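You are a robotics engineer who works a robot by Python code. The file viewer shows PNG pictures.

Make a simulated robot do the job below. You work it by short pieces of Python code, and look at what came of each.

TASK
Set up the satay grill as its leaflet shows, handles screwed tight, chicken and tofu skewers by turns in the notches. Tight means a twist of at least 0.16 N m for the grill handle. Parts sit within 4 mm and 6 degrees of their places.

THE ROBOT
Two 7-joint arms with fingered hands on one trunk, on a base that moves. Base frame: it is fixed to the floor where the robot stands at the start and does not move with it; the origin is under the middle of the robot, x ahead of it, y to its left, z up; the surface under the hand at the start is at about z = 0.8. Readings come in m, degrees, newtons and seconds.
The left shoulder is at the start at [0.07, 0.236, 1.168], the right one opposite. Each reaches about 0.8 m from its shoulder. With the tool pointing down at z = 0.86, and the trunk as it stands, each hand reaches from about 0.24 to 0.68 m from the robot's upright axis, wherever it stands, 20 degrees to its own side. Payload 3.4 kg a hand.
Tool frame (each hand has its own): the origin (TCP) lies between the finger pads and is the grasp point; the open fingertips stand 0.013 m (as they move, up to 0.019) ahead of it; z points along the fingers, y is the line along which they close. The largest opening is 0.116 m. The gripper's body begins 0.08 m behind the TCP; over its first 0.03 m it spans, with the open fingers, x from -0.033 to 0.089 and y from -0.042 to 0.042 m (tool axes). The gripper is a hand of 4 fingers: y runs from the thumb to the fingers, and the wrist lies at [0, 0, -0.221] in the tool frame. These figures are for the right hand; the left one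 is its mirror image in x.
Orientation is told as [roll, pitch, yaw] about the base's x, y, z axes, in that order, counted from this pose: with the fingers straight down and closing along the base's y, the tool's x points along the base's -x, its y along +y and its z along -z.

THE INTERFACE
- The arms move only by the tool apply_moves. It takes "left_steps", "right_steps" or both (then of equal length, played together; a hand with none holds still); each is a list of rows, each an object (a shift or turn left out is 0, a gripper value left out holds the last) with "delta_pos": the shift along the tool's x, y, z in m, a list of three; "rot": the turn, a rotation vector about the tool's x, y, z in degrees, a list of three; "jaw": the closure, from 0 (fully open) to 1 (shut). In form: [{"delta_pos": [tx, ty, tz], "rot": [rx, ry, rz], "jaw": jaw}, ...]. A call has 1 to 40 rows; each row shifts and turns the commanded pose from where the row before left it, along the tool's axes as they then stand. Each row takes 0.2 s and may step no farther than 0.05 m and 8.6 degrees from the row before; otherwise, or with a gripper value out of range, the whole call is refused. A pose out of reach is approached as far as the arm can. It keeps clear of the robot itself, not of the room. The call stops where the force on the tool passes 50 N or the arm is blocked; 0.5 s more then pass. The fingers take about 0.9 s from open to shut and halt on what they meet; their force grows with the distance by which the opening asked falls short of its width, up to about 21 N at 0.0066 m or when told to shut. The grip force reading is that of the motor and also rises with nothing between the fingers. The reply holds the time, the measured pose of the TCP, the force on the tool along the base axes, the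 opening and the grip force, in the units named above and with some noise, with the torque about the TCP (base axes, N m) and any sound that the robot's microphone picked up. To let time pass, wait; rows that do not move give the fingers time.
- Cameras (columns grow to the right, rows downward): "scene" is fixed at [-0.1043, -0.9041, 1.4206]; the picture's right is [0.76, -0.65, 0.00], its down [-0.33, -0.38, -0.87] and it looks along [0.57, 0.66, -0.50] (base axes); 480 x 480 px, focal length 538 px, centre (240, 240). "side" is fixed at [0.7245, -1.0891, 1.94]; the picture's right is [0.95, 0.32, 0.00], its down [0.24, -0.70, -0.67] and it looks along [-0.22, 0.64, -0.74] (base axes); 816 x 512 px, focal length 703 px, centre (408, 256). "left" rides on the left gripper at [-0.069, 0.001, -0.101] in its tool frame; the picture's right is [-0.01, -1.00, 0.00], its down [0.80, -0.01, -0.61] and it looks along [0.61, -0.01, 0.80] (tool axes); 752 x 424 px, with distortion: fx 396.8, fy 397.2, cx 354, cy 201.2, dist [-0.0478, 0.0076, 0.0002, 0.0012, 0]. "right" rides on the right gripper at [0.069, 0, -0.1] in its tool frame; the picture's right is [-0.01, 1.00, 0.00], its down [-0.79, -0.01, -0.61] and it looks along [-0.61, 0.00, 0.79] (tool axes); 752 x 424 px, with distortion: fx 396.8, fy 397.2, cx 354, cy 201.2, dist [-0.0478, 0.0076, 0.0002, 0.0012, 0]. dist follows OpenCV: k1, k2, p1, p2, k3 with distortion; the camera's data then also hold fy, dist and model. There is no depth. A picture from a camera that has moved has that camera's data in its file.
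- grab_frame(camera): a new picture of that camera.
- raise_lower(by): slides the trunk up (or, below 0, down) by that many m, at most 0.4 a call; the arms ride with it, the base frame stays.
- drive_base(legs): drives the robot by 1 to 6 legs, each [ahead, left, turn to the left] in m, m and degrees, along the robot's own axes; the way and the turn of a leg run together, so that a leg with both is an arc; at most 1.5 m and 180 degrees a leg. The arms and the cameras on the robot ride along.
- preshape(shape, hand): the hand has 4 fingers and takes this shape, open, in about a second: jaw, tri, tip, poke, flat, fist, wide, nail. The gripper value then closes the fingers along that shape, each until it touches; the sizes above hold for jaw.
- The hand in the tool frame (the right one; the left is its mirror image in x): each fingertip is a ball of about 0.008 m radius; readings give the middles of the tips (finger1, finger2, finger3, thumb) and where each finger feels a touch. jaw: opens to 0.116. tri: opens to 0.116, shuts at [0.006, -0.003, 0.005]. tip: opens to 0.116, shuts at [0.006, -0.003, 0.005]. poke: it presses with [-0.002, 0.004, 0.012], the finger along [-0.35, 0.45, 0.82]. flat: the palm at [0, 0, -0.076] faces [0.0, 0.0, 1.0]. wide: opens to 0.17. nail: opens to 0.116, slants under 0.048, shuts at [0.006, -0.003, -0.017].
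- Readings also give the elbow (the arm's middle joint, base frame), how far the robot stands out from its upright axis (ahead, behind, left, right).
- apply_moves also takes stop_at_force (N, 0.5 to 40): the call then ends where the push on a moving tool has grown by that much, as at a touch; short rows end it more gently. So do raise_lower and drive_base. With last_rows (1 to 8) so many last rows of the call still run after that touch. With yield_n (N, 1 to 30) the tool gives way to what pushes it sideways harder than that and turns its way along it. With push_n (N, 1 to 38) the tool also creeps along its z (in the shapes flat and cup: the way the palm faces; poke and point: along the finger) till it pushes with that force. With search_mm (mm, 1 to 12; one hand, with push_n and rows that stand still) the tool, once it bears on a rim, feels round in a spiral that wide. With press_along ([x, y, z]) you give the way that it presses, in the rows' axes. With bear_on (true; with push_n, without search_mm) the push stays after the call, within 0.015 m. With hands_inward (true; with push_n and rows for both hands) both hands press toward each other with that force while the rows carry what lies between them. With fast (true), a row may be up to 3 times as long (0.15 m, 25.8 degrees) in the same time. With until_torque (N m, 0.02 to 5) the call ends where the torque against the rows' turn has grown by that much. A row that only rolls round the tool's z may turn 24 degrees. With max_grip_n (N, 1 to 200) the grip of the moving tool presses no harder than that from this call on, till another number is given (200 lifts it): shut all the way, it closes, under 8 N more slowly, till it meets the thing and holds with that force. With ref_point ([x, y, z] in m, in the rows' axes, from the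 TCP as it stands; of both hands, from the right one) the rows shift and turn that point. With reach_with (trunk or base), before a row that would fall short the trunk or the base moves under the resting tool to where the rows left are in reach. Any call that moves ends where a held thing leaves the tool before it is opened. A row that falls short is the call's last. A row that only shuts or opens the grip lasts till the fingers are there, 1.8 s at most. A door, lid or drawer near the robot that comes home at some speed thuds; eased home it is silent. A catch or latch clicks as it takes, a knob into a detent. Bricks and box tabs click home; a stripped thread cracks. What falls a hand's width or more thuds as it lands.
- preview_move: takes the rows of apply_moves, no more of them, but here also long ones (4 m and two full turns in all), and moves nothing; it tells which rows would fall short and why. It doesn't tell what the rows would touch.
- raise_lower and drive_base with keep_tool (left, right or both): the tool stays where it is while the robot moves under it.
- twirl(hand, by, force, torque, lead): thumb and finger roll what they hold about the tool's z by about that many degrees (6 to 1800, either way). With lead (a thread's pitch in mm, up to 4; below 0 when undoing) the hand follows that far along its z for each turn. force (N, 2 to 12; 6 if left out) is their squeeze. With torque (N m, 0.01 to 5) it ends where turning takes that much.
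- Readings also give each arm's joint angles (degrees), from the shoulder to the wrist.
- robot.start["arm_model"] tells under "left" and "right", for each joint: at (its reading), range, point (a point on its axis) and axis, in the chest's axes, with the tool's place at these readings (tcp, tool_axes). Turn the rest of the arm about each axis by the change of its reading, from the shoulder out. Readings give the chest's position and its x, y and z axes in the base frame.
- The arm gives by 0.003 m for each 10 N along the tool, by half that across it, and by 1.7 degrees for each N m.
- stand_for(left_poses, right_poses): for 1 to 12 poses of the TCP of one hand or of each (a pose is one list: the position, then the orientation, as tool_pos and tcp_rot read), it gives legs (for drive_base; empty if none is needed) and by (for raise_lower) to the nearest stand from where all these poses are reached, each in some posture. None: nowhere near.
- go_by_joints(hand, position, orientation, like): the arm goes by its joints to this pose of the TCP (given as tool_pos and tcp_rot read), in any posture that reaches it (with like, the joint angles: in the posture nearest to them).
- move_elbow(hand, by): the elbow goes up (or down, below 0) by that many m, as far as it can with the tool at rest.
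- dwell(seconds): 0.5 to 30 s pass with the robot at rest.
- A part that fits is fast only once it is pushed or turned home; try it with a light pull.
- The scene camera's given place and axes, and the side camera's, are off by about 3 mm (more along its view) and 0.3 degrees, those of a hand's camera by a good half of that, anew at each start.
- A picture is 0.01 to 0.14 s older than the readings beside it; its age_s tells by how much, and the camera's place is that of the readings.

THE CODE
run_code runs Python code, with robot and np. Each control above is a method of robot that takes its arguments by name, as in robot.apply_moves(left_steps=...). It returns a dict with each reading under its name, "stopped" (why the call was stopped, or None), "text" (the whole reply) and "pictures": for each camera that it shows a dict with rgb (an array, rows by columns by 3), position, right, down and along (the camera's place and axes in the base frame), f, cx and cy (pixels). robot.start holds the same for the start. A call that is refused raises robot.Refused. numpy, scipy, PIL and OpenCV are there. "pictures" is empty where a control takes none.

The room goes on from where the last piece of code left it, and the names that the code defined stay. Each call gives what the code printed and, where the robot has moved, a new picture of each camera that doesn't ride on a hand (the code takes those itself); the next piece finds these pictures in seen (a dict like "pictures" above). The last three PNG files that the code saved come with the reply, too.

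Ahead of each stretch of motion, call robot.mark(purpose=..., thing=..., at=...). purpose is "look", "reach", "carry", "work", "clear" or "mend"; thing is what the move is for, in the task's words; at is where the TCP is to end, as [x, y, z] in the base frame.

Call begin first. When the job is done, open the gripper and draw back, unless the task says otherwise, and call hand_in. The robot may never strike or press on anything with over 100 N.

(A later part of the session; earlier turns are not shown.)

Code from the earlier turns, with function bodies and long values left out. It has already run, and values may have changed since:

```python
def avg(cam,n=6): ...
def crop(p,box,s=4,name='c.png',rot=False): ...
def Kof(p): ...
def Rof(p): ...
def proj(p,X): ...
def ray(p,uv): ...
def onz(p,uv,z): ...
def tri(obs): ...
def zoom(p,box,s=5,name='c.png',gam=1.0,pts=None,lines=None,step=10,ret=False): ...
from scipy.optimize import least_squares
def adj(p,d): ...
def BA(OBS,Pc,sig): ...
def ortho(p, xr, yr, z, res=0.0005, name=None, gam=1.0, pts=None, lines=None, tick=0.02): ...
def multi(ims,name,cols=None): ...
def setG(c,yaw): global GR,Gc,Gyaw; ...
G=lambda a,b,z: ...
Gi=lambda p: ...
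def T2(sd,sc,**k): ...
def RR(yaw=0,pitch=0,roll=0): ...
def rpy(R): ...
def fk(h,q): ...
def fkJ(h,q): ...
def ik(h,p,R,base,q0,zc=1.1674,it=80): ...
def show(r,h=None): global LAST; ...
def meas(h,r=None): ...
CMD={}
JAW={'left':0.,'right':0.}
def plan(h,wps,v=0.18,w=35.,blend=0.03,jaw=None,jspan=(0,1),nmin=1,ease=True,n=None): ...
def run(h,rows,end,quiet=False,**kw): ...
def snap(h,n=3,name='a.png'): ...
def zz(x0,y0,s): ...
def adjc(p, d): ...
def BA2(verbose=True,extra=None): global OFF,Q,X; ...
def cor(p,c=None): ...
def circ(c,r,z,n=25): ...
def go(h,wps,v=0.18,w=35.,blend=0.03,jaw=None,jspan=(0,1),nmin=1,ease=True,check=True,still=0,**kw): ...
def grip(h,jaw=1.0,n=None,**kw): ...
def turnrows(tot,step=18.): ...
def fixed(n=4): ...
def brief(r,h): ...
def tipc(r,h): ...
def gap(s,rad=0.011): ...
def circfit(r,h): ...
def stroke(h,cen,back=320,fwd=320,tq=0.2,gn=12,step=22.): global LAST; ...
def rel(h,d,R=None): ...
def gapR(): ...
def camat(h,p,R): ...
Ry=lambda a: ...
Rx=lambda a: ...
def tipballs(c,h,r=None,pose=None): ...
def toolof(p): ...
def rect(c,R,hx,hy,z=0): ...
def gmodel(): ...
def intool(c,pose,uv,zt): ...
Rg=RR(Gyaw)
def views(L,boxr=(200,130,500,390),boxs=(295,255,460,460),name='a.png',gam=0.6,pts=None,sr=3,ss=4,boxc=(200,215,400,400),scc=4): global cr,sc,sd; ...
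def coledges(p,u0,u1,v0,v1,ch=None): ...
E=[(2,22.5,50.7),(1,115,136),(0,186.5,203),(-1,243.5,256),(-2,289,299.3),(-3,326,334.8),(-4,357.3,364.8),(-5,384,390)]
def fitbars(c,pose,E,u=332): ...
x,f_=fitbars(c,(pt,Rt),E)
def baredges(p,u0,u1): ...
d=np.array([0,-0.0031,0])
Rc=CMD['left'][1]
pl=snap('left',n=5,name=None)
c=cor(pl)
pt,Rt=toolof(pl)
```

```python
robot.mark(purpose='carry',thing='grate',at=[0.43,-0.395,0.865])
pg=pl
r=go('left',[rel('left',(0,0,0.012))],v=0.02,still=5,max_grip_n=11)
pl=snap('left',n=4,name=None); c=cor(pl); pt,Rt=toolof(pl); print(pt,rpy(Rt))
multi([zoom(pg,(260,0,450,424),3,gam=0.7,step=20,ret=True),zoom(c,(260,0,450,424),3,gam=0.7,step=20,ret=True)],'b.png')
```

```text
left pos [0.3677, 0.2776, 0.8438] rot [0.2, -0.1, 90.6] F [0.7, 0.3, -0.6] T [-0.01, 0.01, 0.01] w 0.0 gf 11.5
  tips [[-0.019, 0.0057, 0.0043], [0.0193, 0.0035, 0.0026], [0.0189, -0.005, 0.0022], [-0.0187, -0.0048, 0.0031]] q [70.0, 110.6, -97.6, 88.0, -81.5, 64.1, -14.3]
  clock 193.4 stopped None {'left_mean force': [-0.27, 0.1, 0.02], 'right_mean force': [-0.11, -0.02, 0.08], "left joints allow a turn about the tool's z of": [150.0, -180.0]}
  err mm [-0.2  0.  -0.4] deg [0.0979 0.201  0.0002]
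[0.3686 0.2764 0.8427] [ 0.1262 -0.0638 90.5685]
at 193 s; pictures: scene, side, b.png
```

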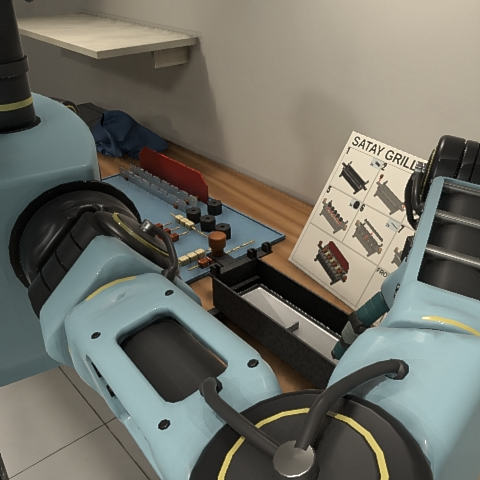

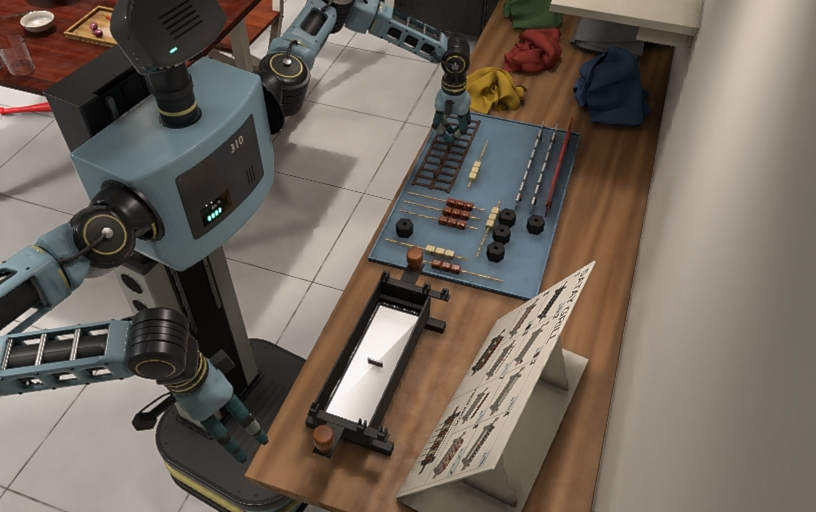

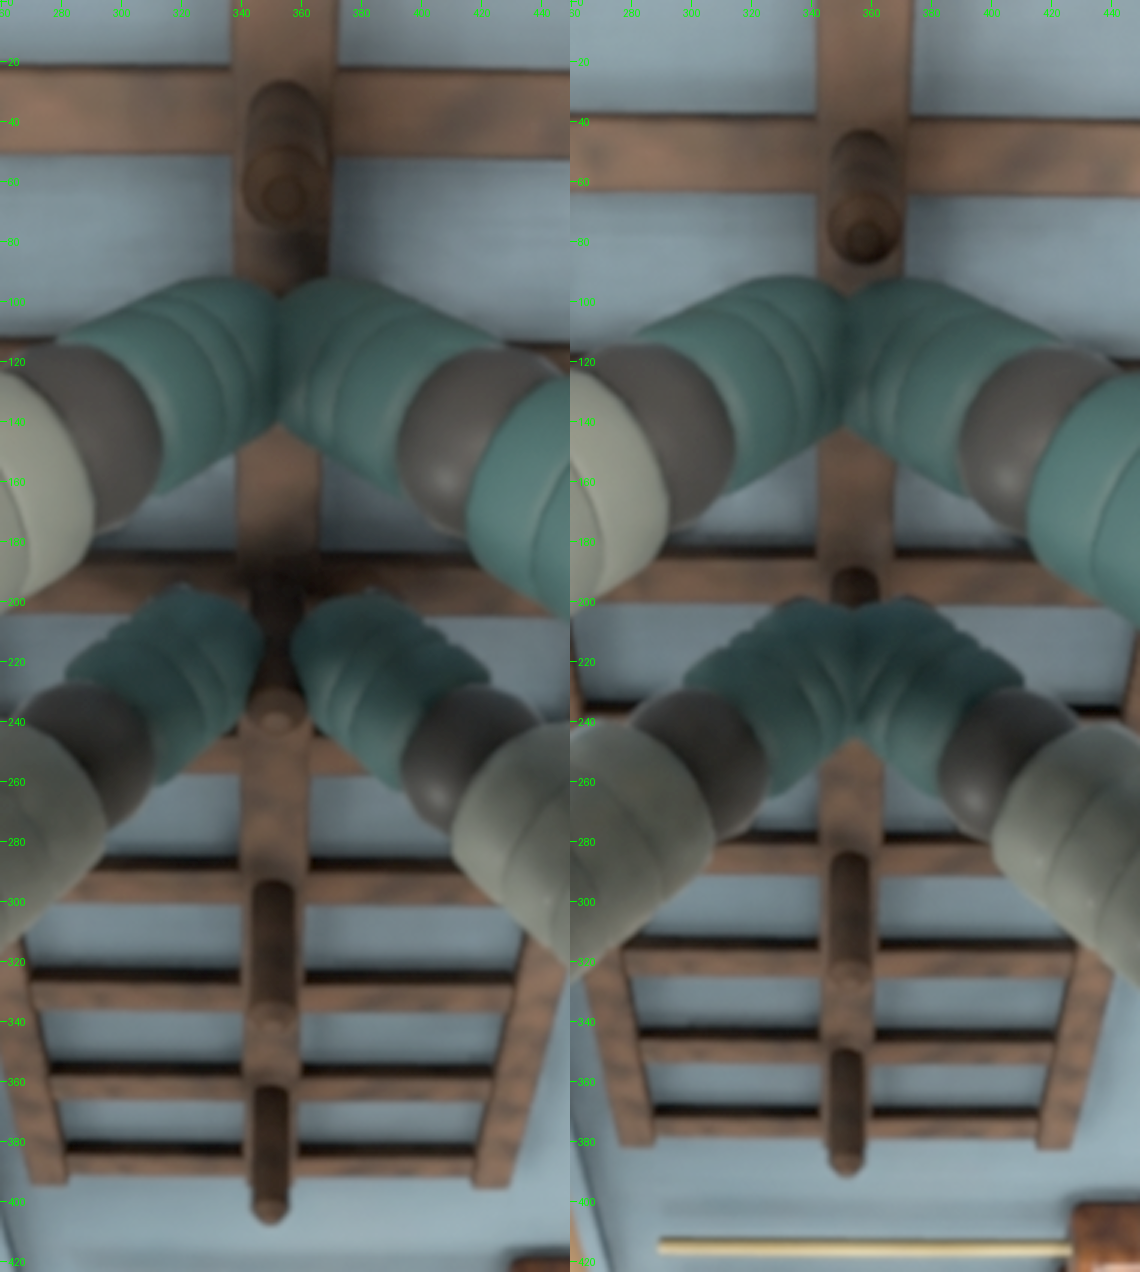

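```python
E=[(2,39,63.5),(0,187,201.3),(-2,281.5,290.7),(-3,316.3,324.5),(-4,346.3,353.3),(-5,371.7,377.5)]
x,f_=fitbars(c,(pt,Rt),E); print(x*1000,np.round(f_,2),pt[2]-x[1])
gc=(pt+Rt@np.array([x[0]+0.0023,intool(c,(pt,Rt),[(355,194)],x[1])[0,1],0]))[:2]; print(gc, intool(c,(pt,Rt),[(357.3,50),(355,194),(351.5,374)],x[1]))
robot.mark(purpose='mend',thing='grate',at=[gc[0],gc[1],0.81])
r=go('left',[rel('left',(0,0,0.012)),((gc[0],gc[1],0.868),RR(0.7))],v=0.06,w=42,blend=0.006)
r=robot.preshape(shape='nail',hand='left'); show(r,'left'); JAW['left']=0
r=run('left',[{'jaw':0.85},{'jaw':0.85},{'jaw':0.85}],CMD['left'])
pl=snap('left',n=4,name='a.png'); c=cor(pl); pt,Rt=toolof(pl); print(pt,rpy(Rt))
zoom(avg('side',4),(400,80,520,210),7,'b.png',gam=0.8)
```

```text
[24.2714 26.9892  7.062 ] [-0.72 -0.15  0.37  0.36  0.55  0.18  0.03  0.05  0.03  0.06 -0.26 -0.51] 0.815732916498894
[0.3697 0.2499] [[-0.0317 -0.001   0.027 ]
 [ 0.0244 -0.0009  0.027 ]
 [ 0.1605 -0.0002  0.027 ]]
left pos [0.3705, 0.2492, 0.8677] rot [0.1, 0.0, 0.8] F [-0.5, -0.3, 0.4] T [-0.02, 0.0, 0.0] w 0.0 gf 11.2
  tips [[-0.019, 0.0057, 0.0043], [0.0193, 0.0035, 0.0026], [0.0189, -0.005, 0.0022], [-0.0187, -0.0048, 0.0031]] q [71.8, 114.0, -94.2, 96.3, -84.7, 68.5, -98.2]
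  clock 196.7 stopped None {"left joints allow a turn about the tool's z of": [70.0, -270.0]}
  err mm [ 0.7611 -0.6586 -0.3   ] deg [0.1    0.0013 0.1   ]
left pos [0.3706, 0.2492, 0.8676] rot [0.0, 0.0, 0.8] F [0.7, 0.3, -0.2] T [-0.03, 0.02, 0.02] w 0.1145 gf 0.0
  tips [[-0.0188, 0.0603, 0.0059], [0.0185, 0.063, 0.0059], [0.0191, -0.0604, 0.0064], [-0.019, -0.0635, 0.0053]] q [71.8, 114.0, -94.3, 96.2, -84.7, 68.5, -98.2]
  clock 197.6 stopped None {}
left pos [0.3705, 0.2492, 0.8676] rot [0.0, 0.0, 0.9] F [0.6, 0.2, 0.0] T [-0.01, -0.01, 0.03] w 0.0171 gf 0.1
  tips [[-0.019, 0.0161, -0.0178], [0.0194, 0.0161, -0.0179], [0.0191, -0.0171, -0.0181], [-0.0191, -0.0167, -0.0172]] q [71.8, 114.0, -94.3, 96.2, -84.7, 68.5, -98.2]
  clock 199.7 stopped None {'left_mean force': [-0.13, 0.07, 0.29], 'right_mean force': [0.03, -0.03, 0.33], "left joints allow a turn about the tool's z of": [70.0, -270.0]}
  err mm [ 0.7611 -0.6586 -0.4   ] deg [0.  0.  0.2]
[0.3702 0.2493 0.8664] [0.0239 0.1236 0.761 ]
at 200 s; pictures: scene, side, a.png, b.png
```

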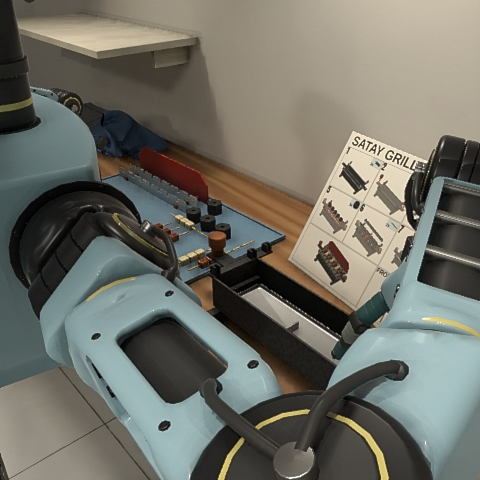

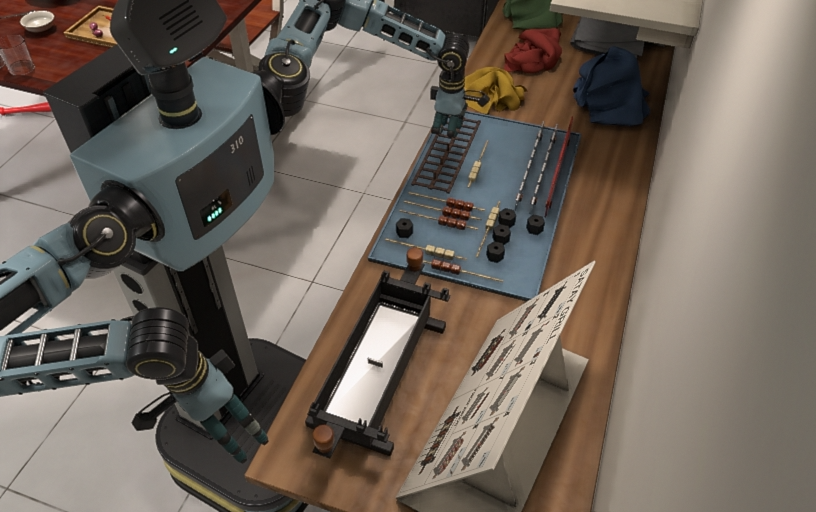

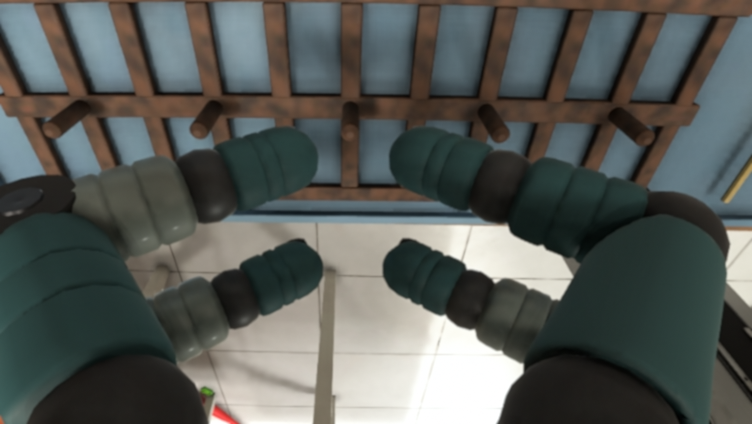

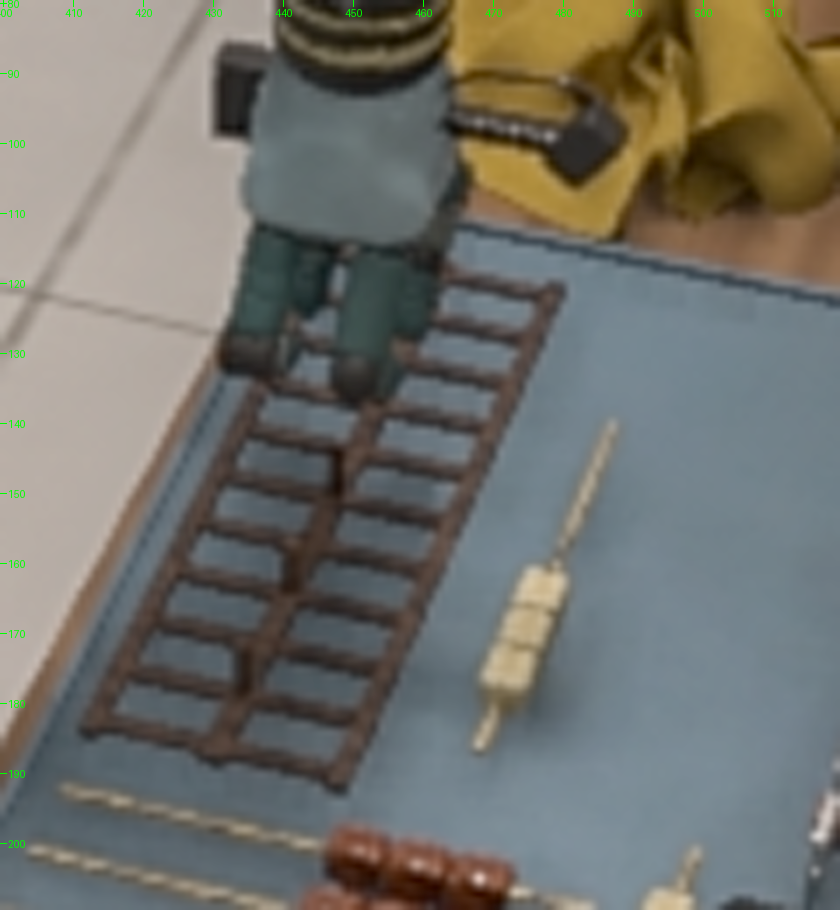

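```python
zt=pt[2]-0.816
e=intool(c,(pt,Rt),[(351.5,30),(350.5,107),(349.5,170),(130,106),(570,111)],zt); print(e*1000)
dy=e[1,1]; dx=(e[3,0]+e[4,0])/2+0.002; print(dx,dy)
d=Rt@np.array([dx,dy,0])
r=go('left',[rel('left',(d[0],d[1],-0.05))],v=0.07,jaw=0.92,jspan=(0,0.7),still=2)
pl=snap('left',n=4,name=None); c=cor(pl); pt,Rt=toolof(pl); print(pt,rpy(Rt))
zoom(c,(200,40,510,320),4,'a.png',gam=0.7,step=20)
```

```text
[[-31.9607   0.9538  50.4488]
 [ -2.0827   1.1584  50.4488]
 [ 28.2292   1.466   50.4488]
 [ -2.3463  91.7833  50.4488]
 [ -1.6925 -89.3708  50.4488]]
-1.941367842390497e-05 0.0011584488593664123
left pos [0.3708, 0.2501, 0.8187] rot [0.0, 0.0, 0.9] F [-0.2, -0.4, -0.3] T [0.02, -0.02, -0.02] w 0.0092 gf 0.0
  tips [[-0.0187, 0.0126, -0.0176], [0.0189, 0.0123, -0.0165], [0.0189, -0.0124, -0.0164], [-0.0192, -0.0125, -0.0175]] q [69.5, 109.4, -100.8, 92.4, -83.7, 59.6, -98.5]
  clock 201.5 stopped None {'left_mean force': [-0.15, -0.43, -0.04], 'right_mean force': [0.55, 0.05, -0.16], "left joints allow a turn about the tool's z of": [70.0, -270.0]}
  err mm [ 1.057  -0.9172  0.7   ] deg [0.  0.  0.2]
[0.3711 0.2498 0.8179] [0.1275 0.1315 0.7453]
at 202 s; pictures: scene, side, a.png
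```

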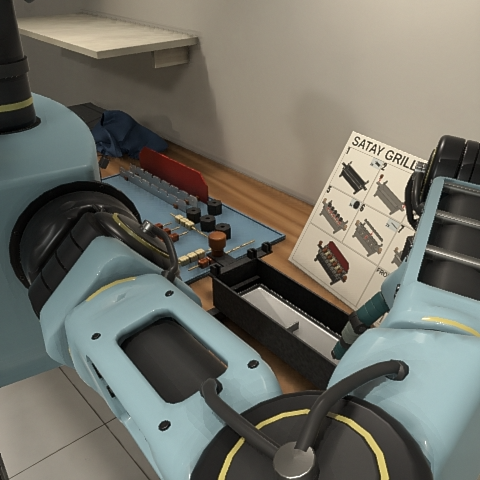

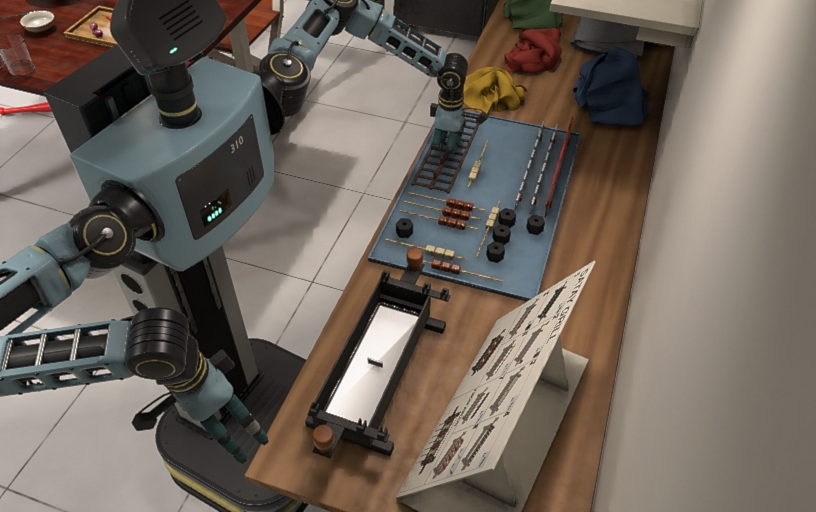

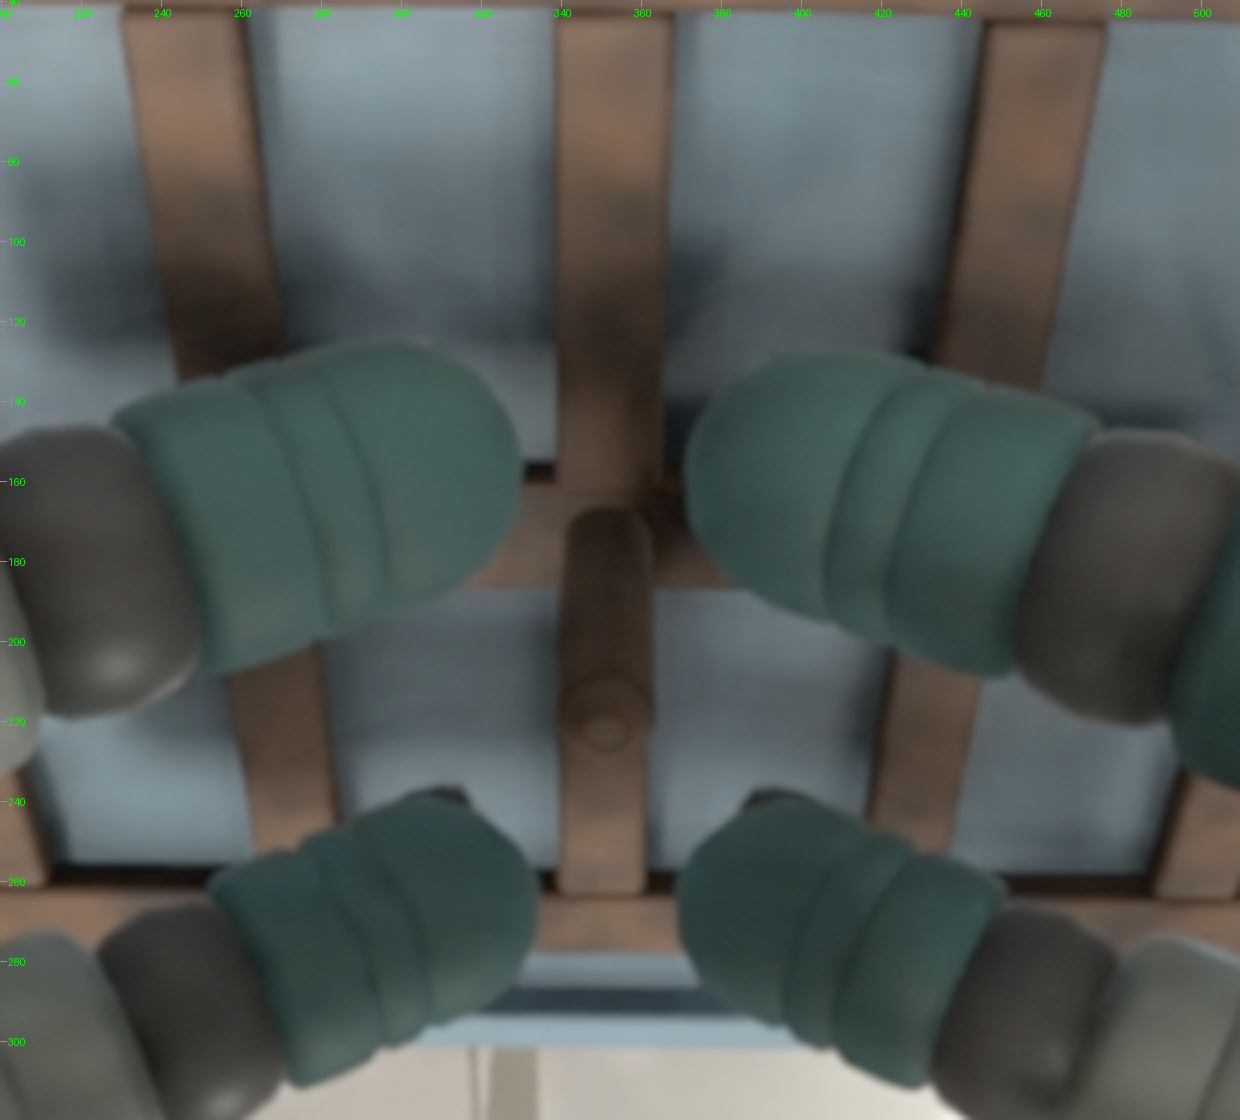

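```python
r=go('left',[rel('left',(0,0.0003,-0.024))],v=0.025,ease=False,stop_at_force=3)
pl=snap('left',n=3,name=None); print(toolof(pl)[0]); I1=zoom(pl,(200,80,510,340),3,gam=0.7,step=20,ret=True)
r=run('left',[{'jaw':1.0},{'jaw':1.0},{'jaw':1.0}],None,max_grip_n=6,push_n=3)
pl=snap('left',n=3,name=None); print(toolof(pl)[0]); I2=zoom(pl,(200,80,510,340),3,gam=0.7,step=20,ret=True)
multi([I1,I2],'a.png')
```

```text
left pos [0.3715, 0.2519, 0.7993] rot [0.1, 0.0, 0.8] F [-0.1, -0.5, 0.6] T [0.03, 0.01, 0.01] w 0.0101 gf 0.0
  tips [[-0.0187, 0.0126, -0.0176], [0.0189, 0.0123, -0.0165], [0.0189, -0.0124, -0.0164], [-0.0194, -0.0123, -0.0182]] q [68.3, 107.2, -103.1, 90.4, -82.8, 56.2, -98.9]
  clock 203.2 stopped stopped in row 5 (left hand): the force on the tool changed by as much as was asked; the commanded pose now lies on the row's line, as far along as the tool got {"left joints allow a turn about the tool's z of": [70.0, -270.0], 'stopped in row 5 (left hand)': "the force on the tool changed by as much as was asked; the commanded pose now lies on the row's line, as far along as the tool got"}
  text: ["left joints allow a turn about the tool's z of: [70.0, -270.0]", "stopped in row 5 (left hand): the force on the tool changed by as much as was asked; the commanded pose now lies on the row's line, as far along as the tool got"]
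[0.3709 0.2516 0.7997]
left pos [0.37, 0.2525, 0.8004] rot [0.1, 0.0, 0.8] F [-0.6, -1.0, 2.7] T [0.01, -0.03, -0.03] w 0.0019 gf 5.9
  tips [[-0.0185, 0.0076, -0.0189], [0.0191, 0.0064, -0.0178], [0.0192, -0.0077, -0.0181], [-0.0192, -0.0086, -0.0198]] q [68.3, 107.2, -103.0, 90.3, -82.7, 56.3, -99.0]
  clock 204.4 stopped None {'left_mean force': [-0.22, -0.69, 3.22], 'left_touch': [[-0.0168, 0.0024, -0.0109], [0.0202, 0.0035, -0.0109], [0.0174, -0.0041, -0.013], [-0.0193, -0.0042, -0.0125]], 'right_mean force': [-0.15, -0.11, 0.05], "left joints allow a turn about the tool's z of": [70.0, -270.0]}
  text: ["left joints allow a turn about the tool's z of: [70.0, -270.0]"]
[0.3707 0.2513 0.802 ]
at 204 s; pictures: scene, side, a.png
```

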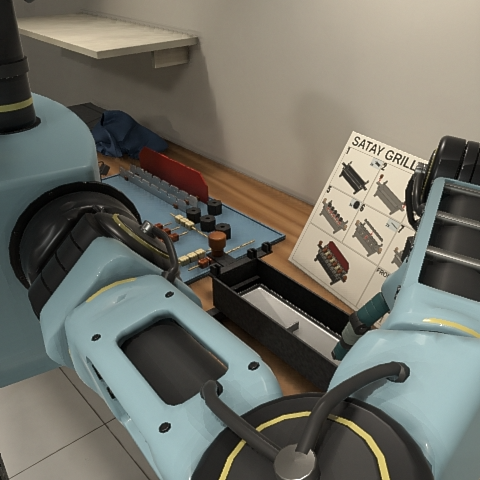

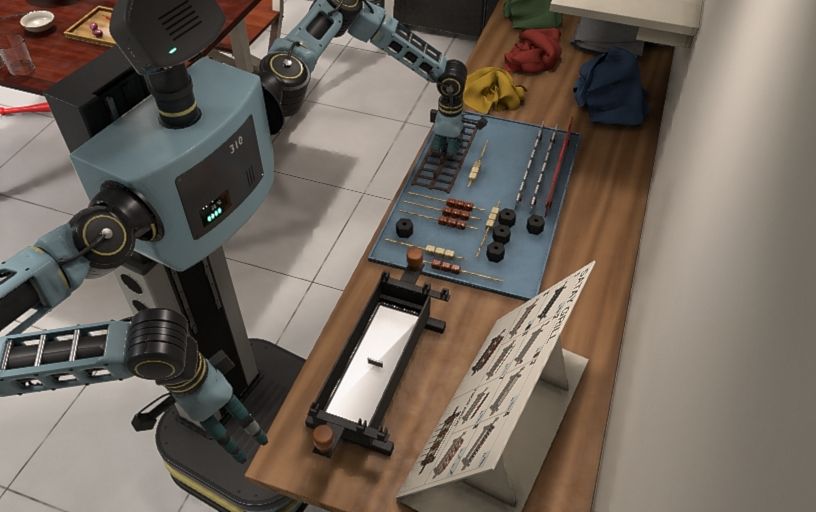

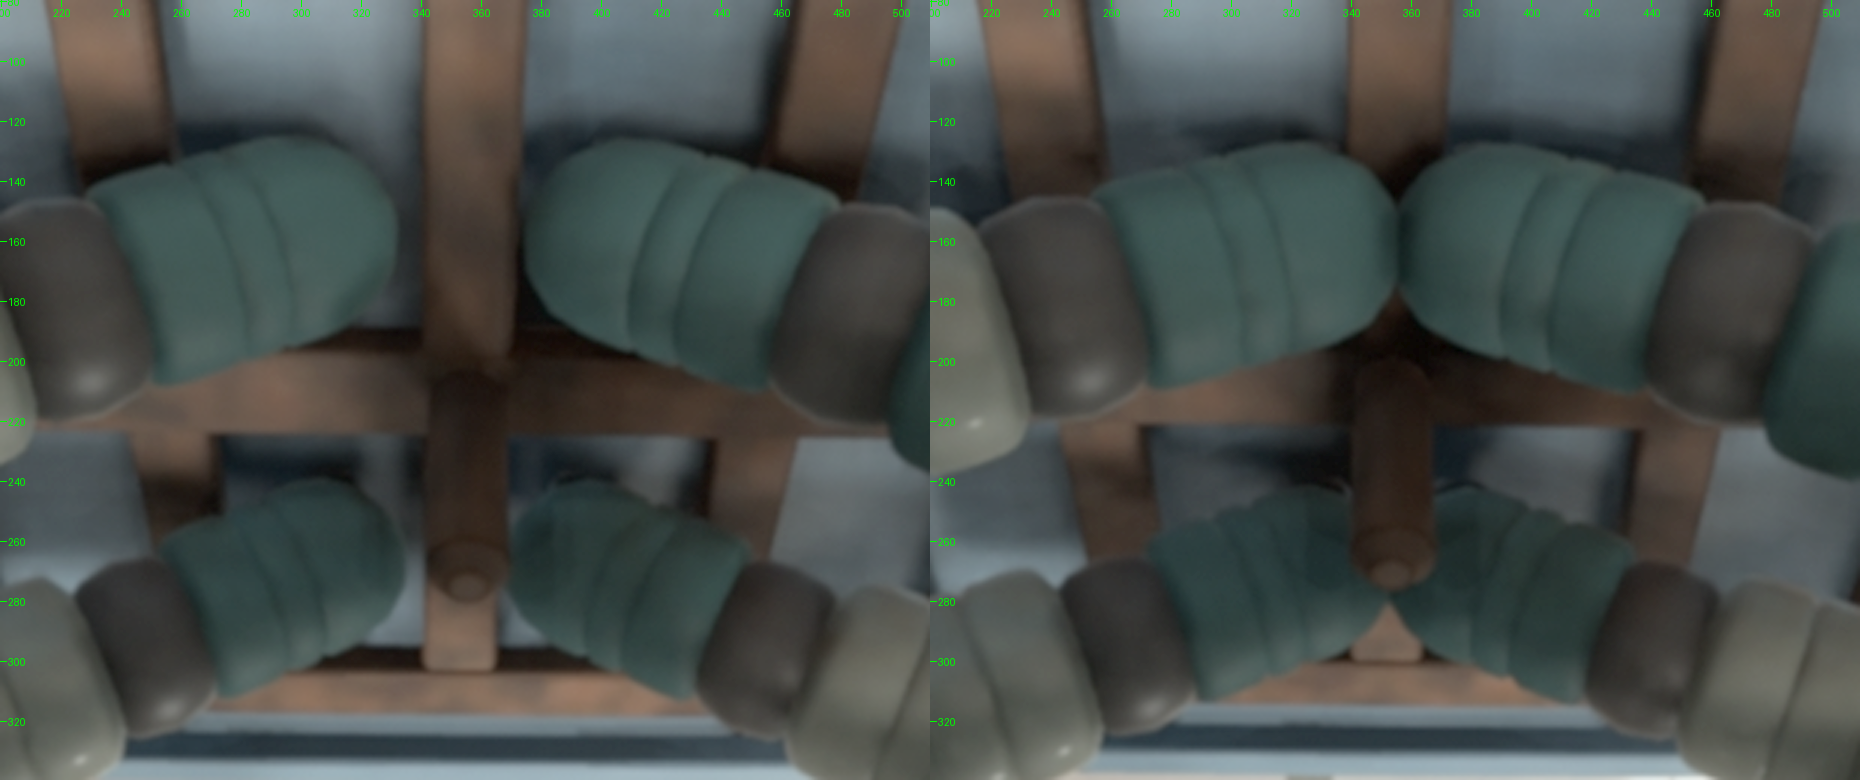

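```python
robot.mark(purpose='carry',thing='grate',at=[0.43,-0.414,0.838])
pg=pl; CMD['left']=toolof(pl)
rows,end=plan('left',[rel('left',(0,0,0.013))],v=0.02)
r=run('left',[{'jaw':1.0}]*2+rows+[{'delta_pos':[0,0,0]}]*6,end,max_grip_n=12)
pl=snap('left',n=3,name='b.png'); print(toolof(pl)[0]); I3=zoom(pl,(200,80,510,340),3,gam=0.7,step=20,ret=True)
multi([I2,I3],'a.png')
```

```text
left pos [0.3719, 0.252, 0.8122] rot [0.0, 0.0, 0.8] F [-0.5, 1.0, -5.3] T [0.02, 0.0, -0.01] w 0.0005 gf 12.0
  tips [[-0.0188, 0.0065, -0.0182], [0.0191, 0.0064, -0.0178], [0.0183, -0.0081, -0.0184], [-0.0192, -0.0078, -0.0177]] q [68.3, 108.7, -101.1, 91.6, -83.1, 58.2, -98.8]
  clock 207.3 stopped None {'left_mean force': [0.09, 0.26, -5.22], 'left_touch': [[-0.0182, 0.0035, -0.0106], [0.0191, 0.0026, -0.0104], [0.0187, -0.0039, -0.011], [-0.0178, -0.0039, -0.0101]], 'right_mean force': [0.22, -0.23, -0.04], "left joints allow a turn about the tool's z of": [70.0, -270.0]}
  err mm [ 1.1852  0.6839 -2.8332] deg [-0.1364 -0.1133  0.0325]
[0.3706 0.2502 0.8115]
at 207 s; pictures: scene, side, b.png, a.png
```

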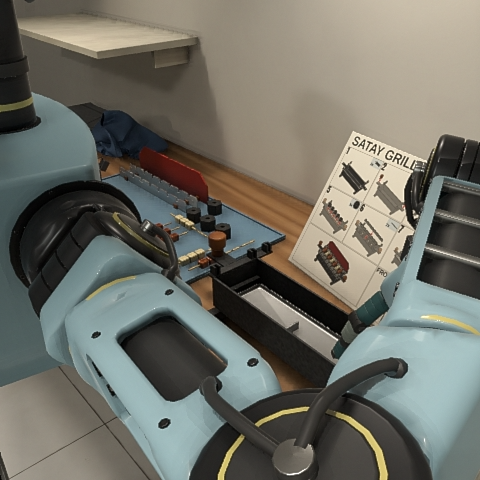

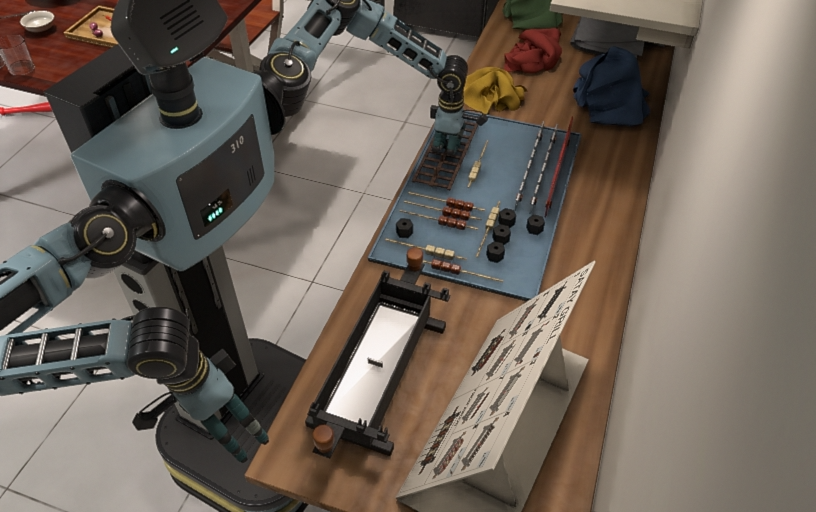

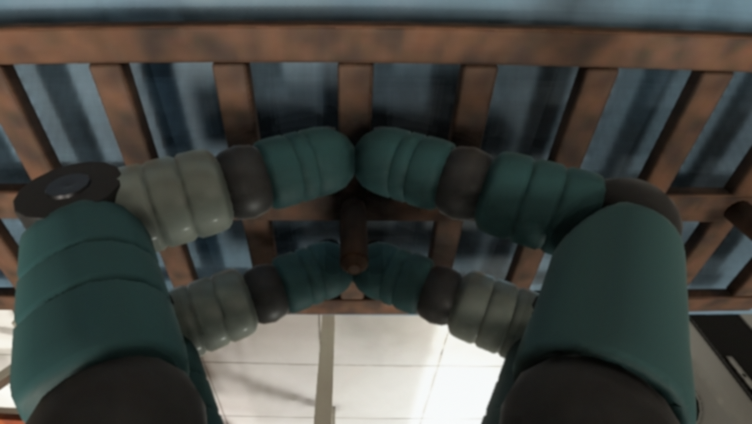

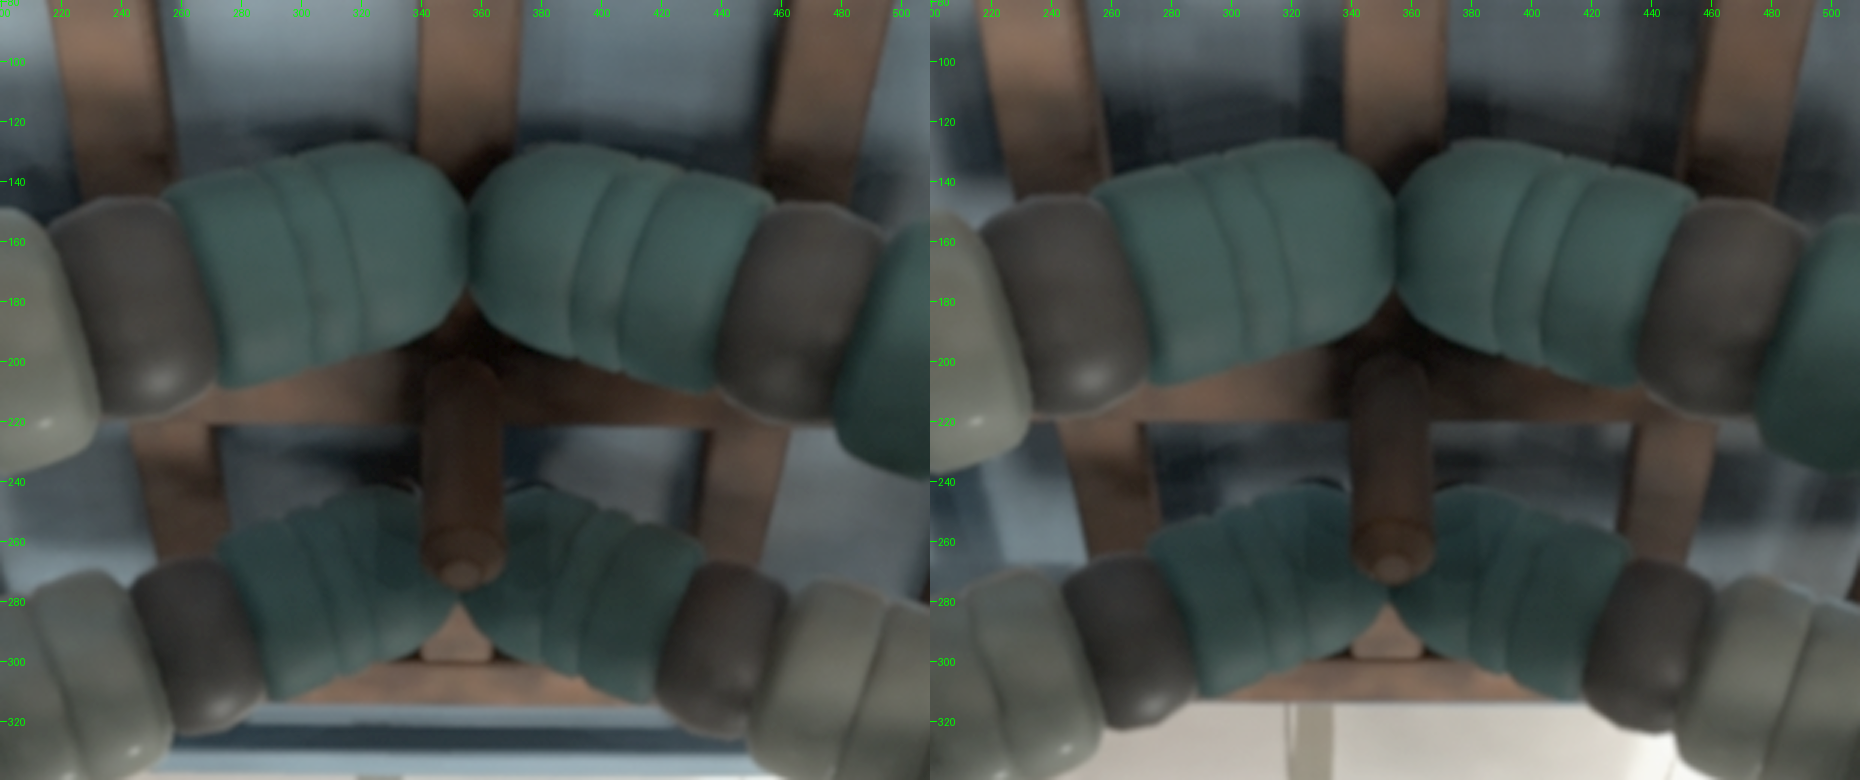

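```python
r=run('left',[{'jaw':1.0}]*5,CMD['left'],max_grip_n=18)
p2_=snap('left',n=3,name=None)
df=np.abs(p2_['rgb'].astype(float)-pl['rgb'])[10:70].mean(); print('change',df)
c=cor(p2_); pose=toolof(p2_)
col=p2_['rgb'][:,:,0].astype(float)
ok=r['left_mean force'][2]<-4.5 and r.get('left_touch') and all(t is not None for t in r['left_touch'])
print(ok)
zoom(c,(0,0,752,330),2,'b.png',gam=0.7,step=20)
print(intool(c,pose,[(20,25),(355,23.5),(730,33),(20,64),(300,62),(730,70),(210,312.5),(355,313),(500,314),(355,63),(354,299)],-0.0135)*1000)
```

```text
left pos [0.3719, 0.252, 0.8122] rot [0.0, 0.0, 0.8] F [-0.1, 0.2, -4.9] T [0.02, -0.02, 0.0] w 0.0001 gf 18.6
  tips [[-0.0188, 0.0065, -0.0182], [0.0191, 0.0064, -0.0178], [0.0183, -0.0081, -0.0184], [-0.0192, -0.0078, -0.0177]] q [68.3, 108.7, -101.1, 91.6, -83.1, 58.2, -98.8]
  clock 208.4 stopped None {'left_mean force': [0.01, -0.09, -5.12], 'left_touch': [[-0.0174, 0.0028, -0.0106], [0.0191, 0.0042, -0.0105], [0.0179, -0.0043, -0.0099], [-0.0182, -0.0039, -0.0101]], 'right_mean force': [0.0, 0.08, 0.11], "left joints allow a turn about the tool's z of": [70.0, -270.0]}
  err mm [ 1.1852  0.6839 -2.8332] deg [-0.1364 -0.1133  0.0325]
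change 5.1146054964539
True
[[-49.0869  71.2832 -13.5   ]
 [-48.8926   0.0246 -13.5   ]
 [-48.9873 -80.6715 -13.5   ]
 [-40.7885  75.3492 -13.5   ]
 [-40.8259  11.9546 -13.5   ]
 [-41.0287 -85.3221 -13.5   ]
 [ 47.2368  50.3775 -13.5   ]
 [ 46.6175  -1.0481 -13.5   ]
 [ 47.067  -52.5616 -13.5   ]
 [-40.6838  -0.0738 -13.5   ]
 [ 38.965   -0.6259 -13.5   ]]
at 208 s; pictures: scene, side, b.png
```

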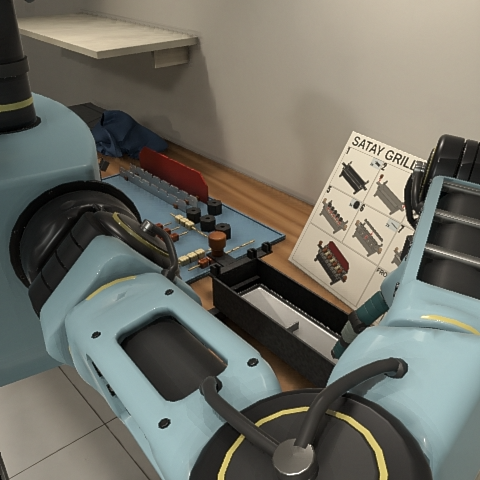

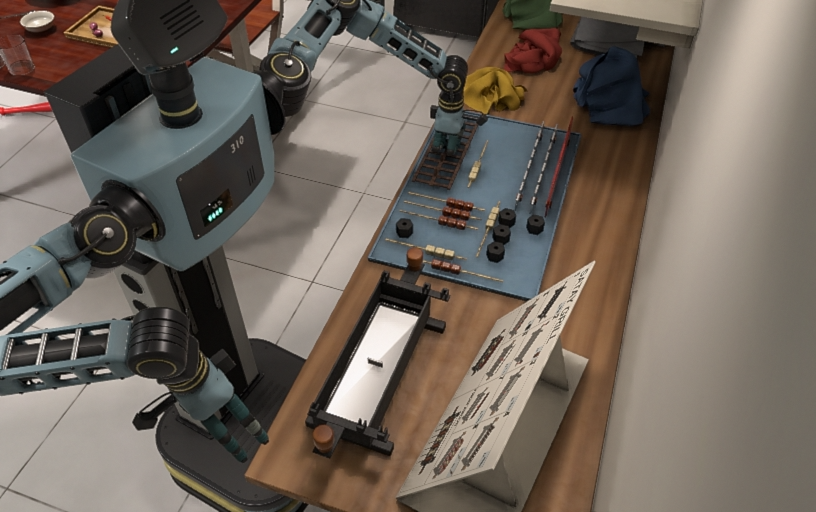

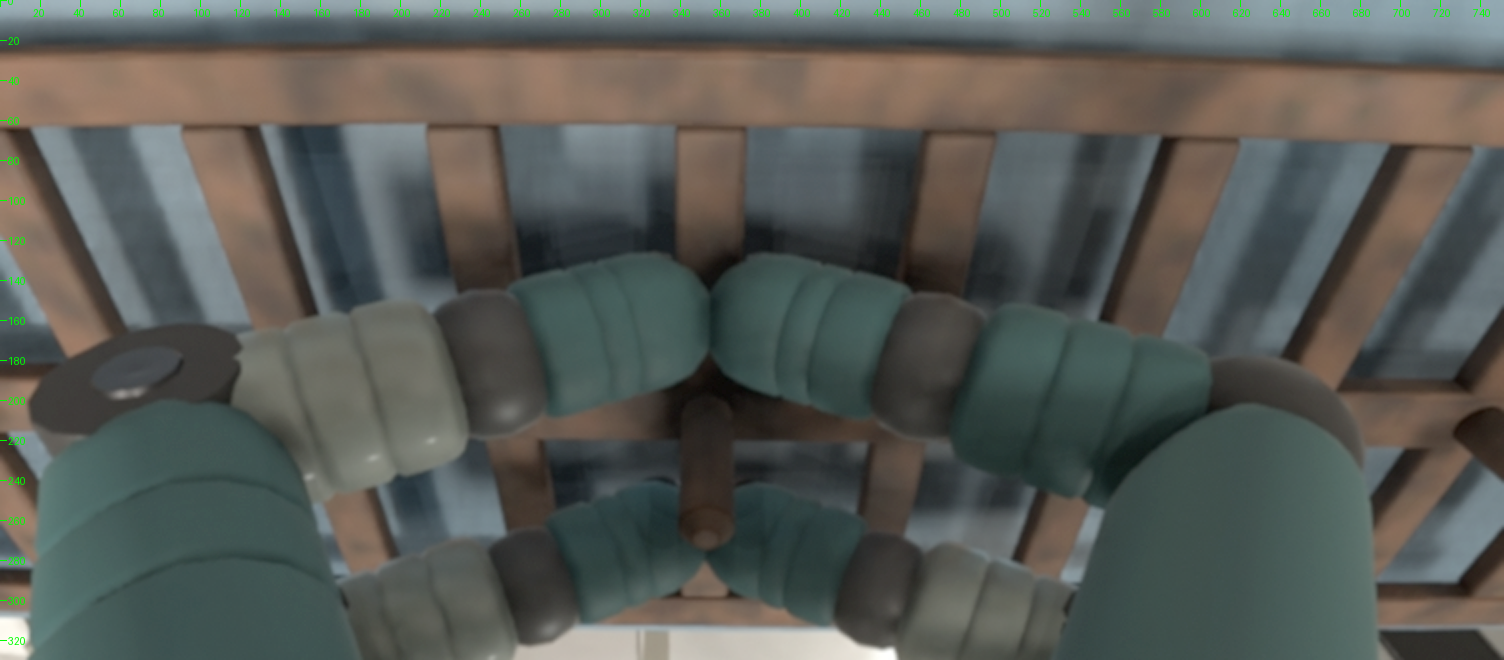

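```python
gc_t=np.array([0.0005,-0.0003,0]); tgt=G(0,0,0.90)-Rg@gc_t
p0=CMD['left'][0]
CMD['left']=(p0+[0,0,-0.002],CMD['left'][1]); p0=CMD['left'][0]
r=go('left',[((p0[0],p0[1],0.86),None),((0.425,0.02,0.95),RR(0)),((tgt[0],tgt[1],0.95),Rg),(tgt,Rg)],v=0.125,blend=0.04,still=2)
pl=snap('left',name=None); pt,Rt=toolof(pl); print(pt-tgt,rpy(Rt))
L=[rect(pt+Rt@gc_t,Rt,0.047,0.1455,-0.0135)]
views(L,boxc=None,sr=3,ss=5)
zoom(cor(pl),(0,0,752,330),2,'b.png',gam=0.7,lines=gmodel()+L,step=20)
```

```text
left pos [0.4297, -0.4141, 0.9001] rot [0.1, -0.1, -2.0] F [0.1, 0.5, -4.7] T [0.01, 0.02, 0.01] w 0.0001 gf 17.9
  tips [[-0.0188, 0.0065, -0.0182], [0.0191, 0.0064, -0.0178], [0.0183, -0.0081, -0.0184], [-0.0192, -0.0078, -0.0177]] q [76.2, 12.9, -84.4, 93.5, -103.5, 93.2, -2.4]
  clock 216.5 stopped None {'left_mean force': [0.1, -0.13, -5.48], 'left_touch': [[-0.0165, 0.0028, -0.0107], [0.0216, 0.0042, -0.01], [0.02, -0.0034, -0.0095], [-0.0165, -0.004, -0.0098]], 'right_mean force': [0.01, -0.11, 0.02], "left joints allow a turn about the tool's z of": [170.0, -180.0]}
  err mm [-1.0945 -0.3324  0.1   ] deg [ 0.0967 -0.1032 -0.2993]
[-0.0019 -0.0003 -0.0009] [ 0.079   0.0334 -2.    ]
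at 217 s; pictures: scene, side, a.png, b.png
```

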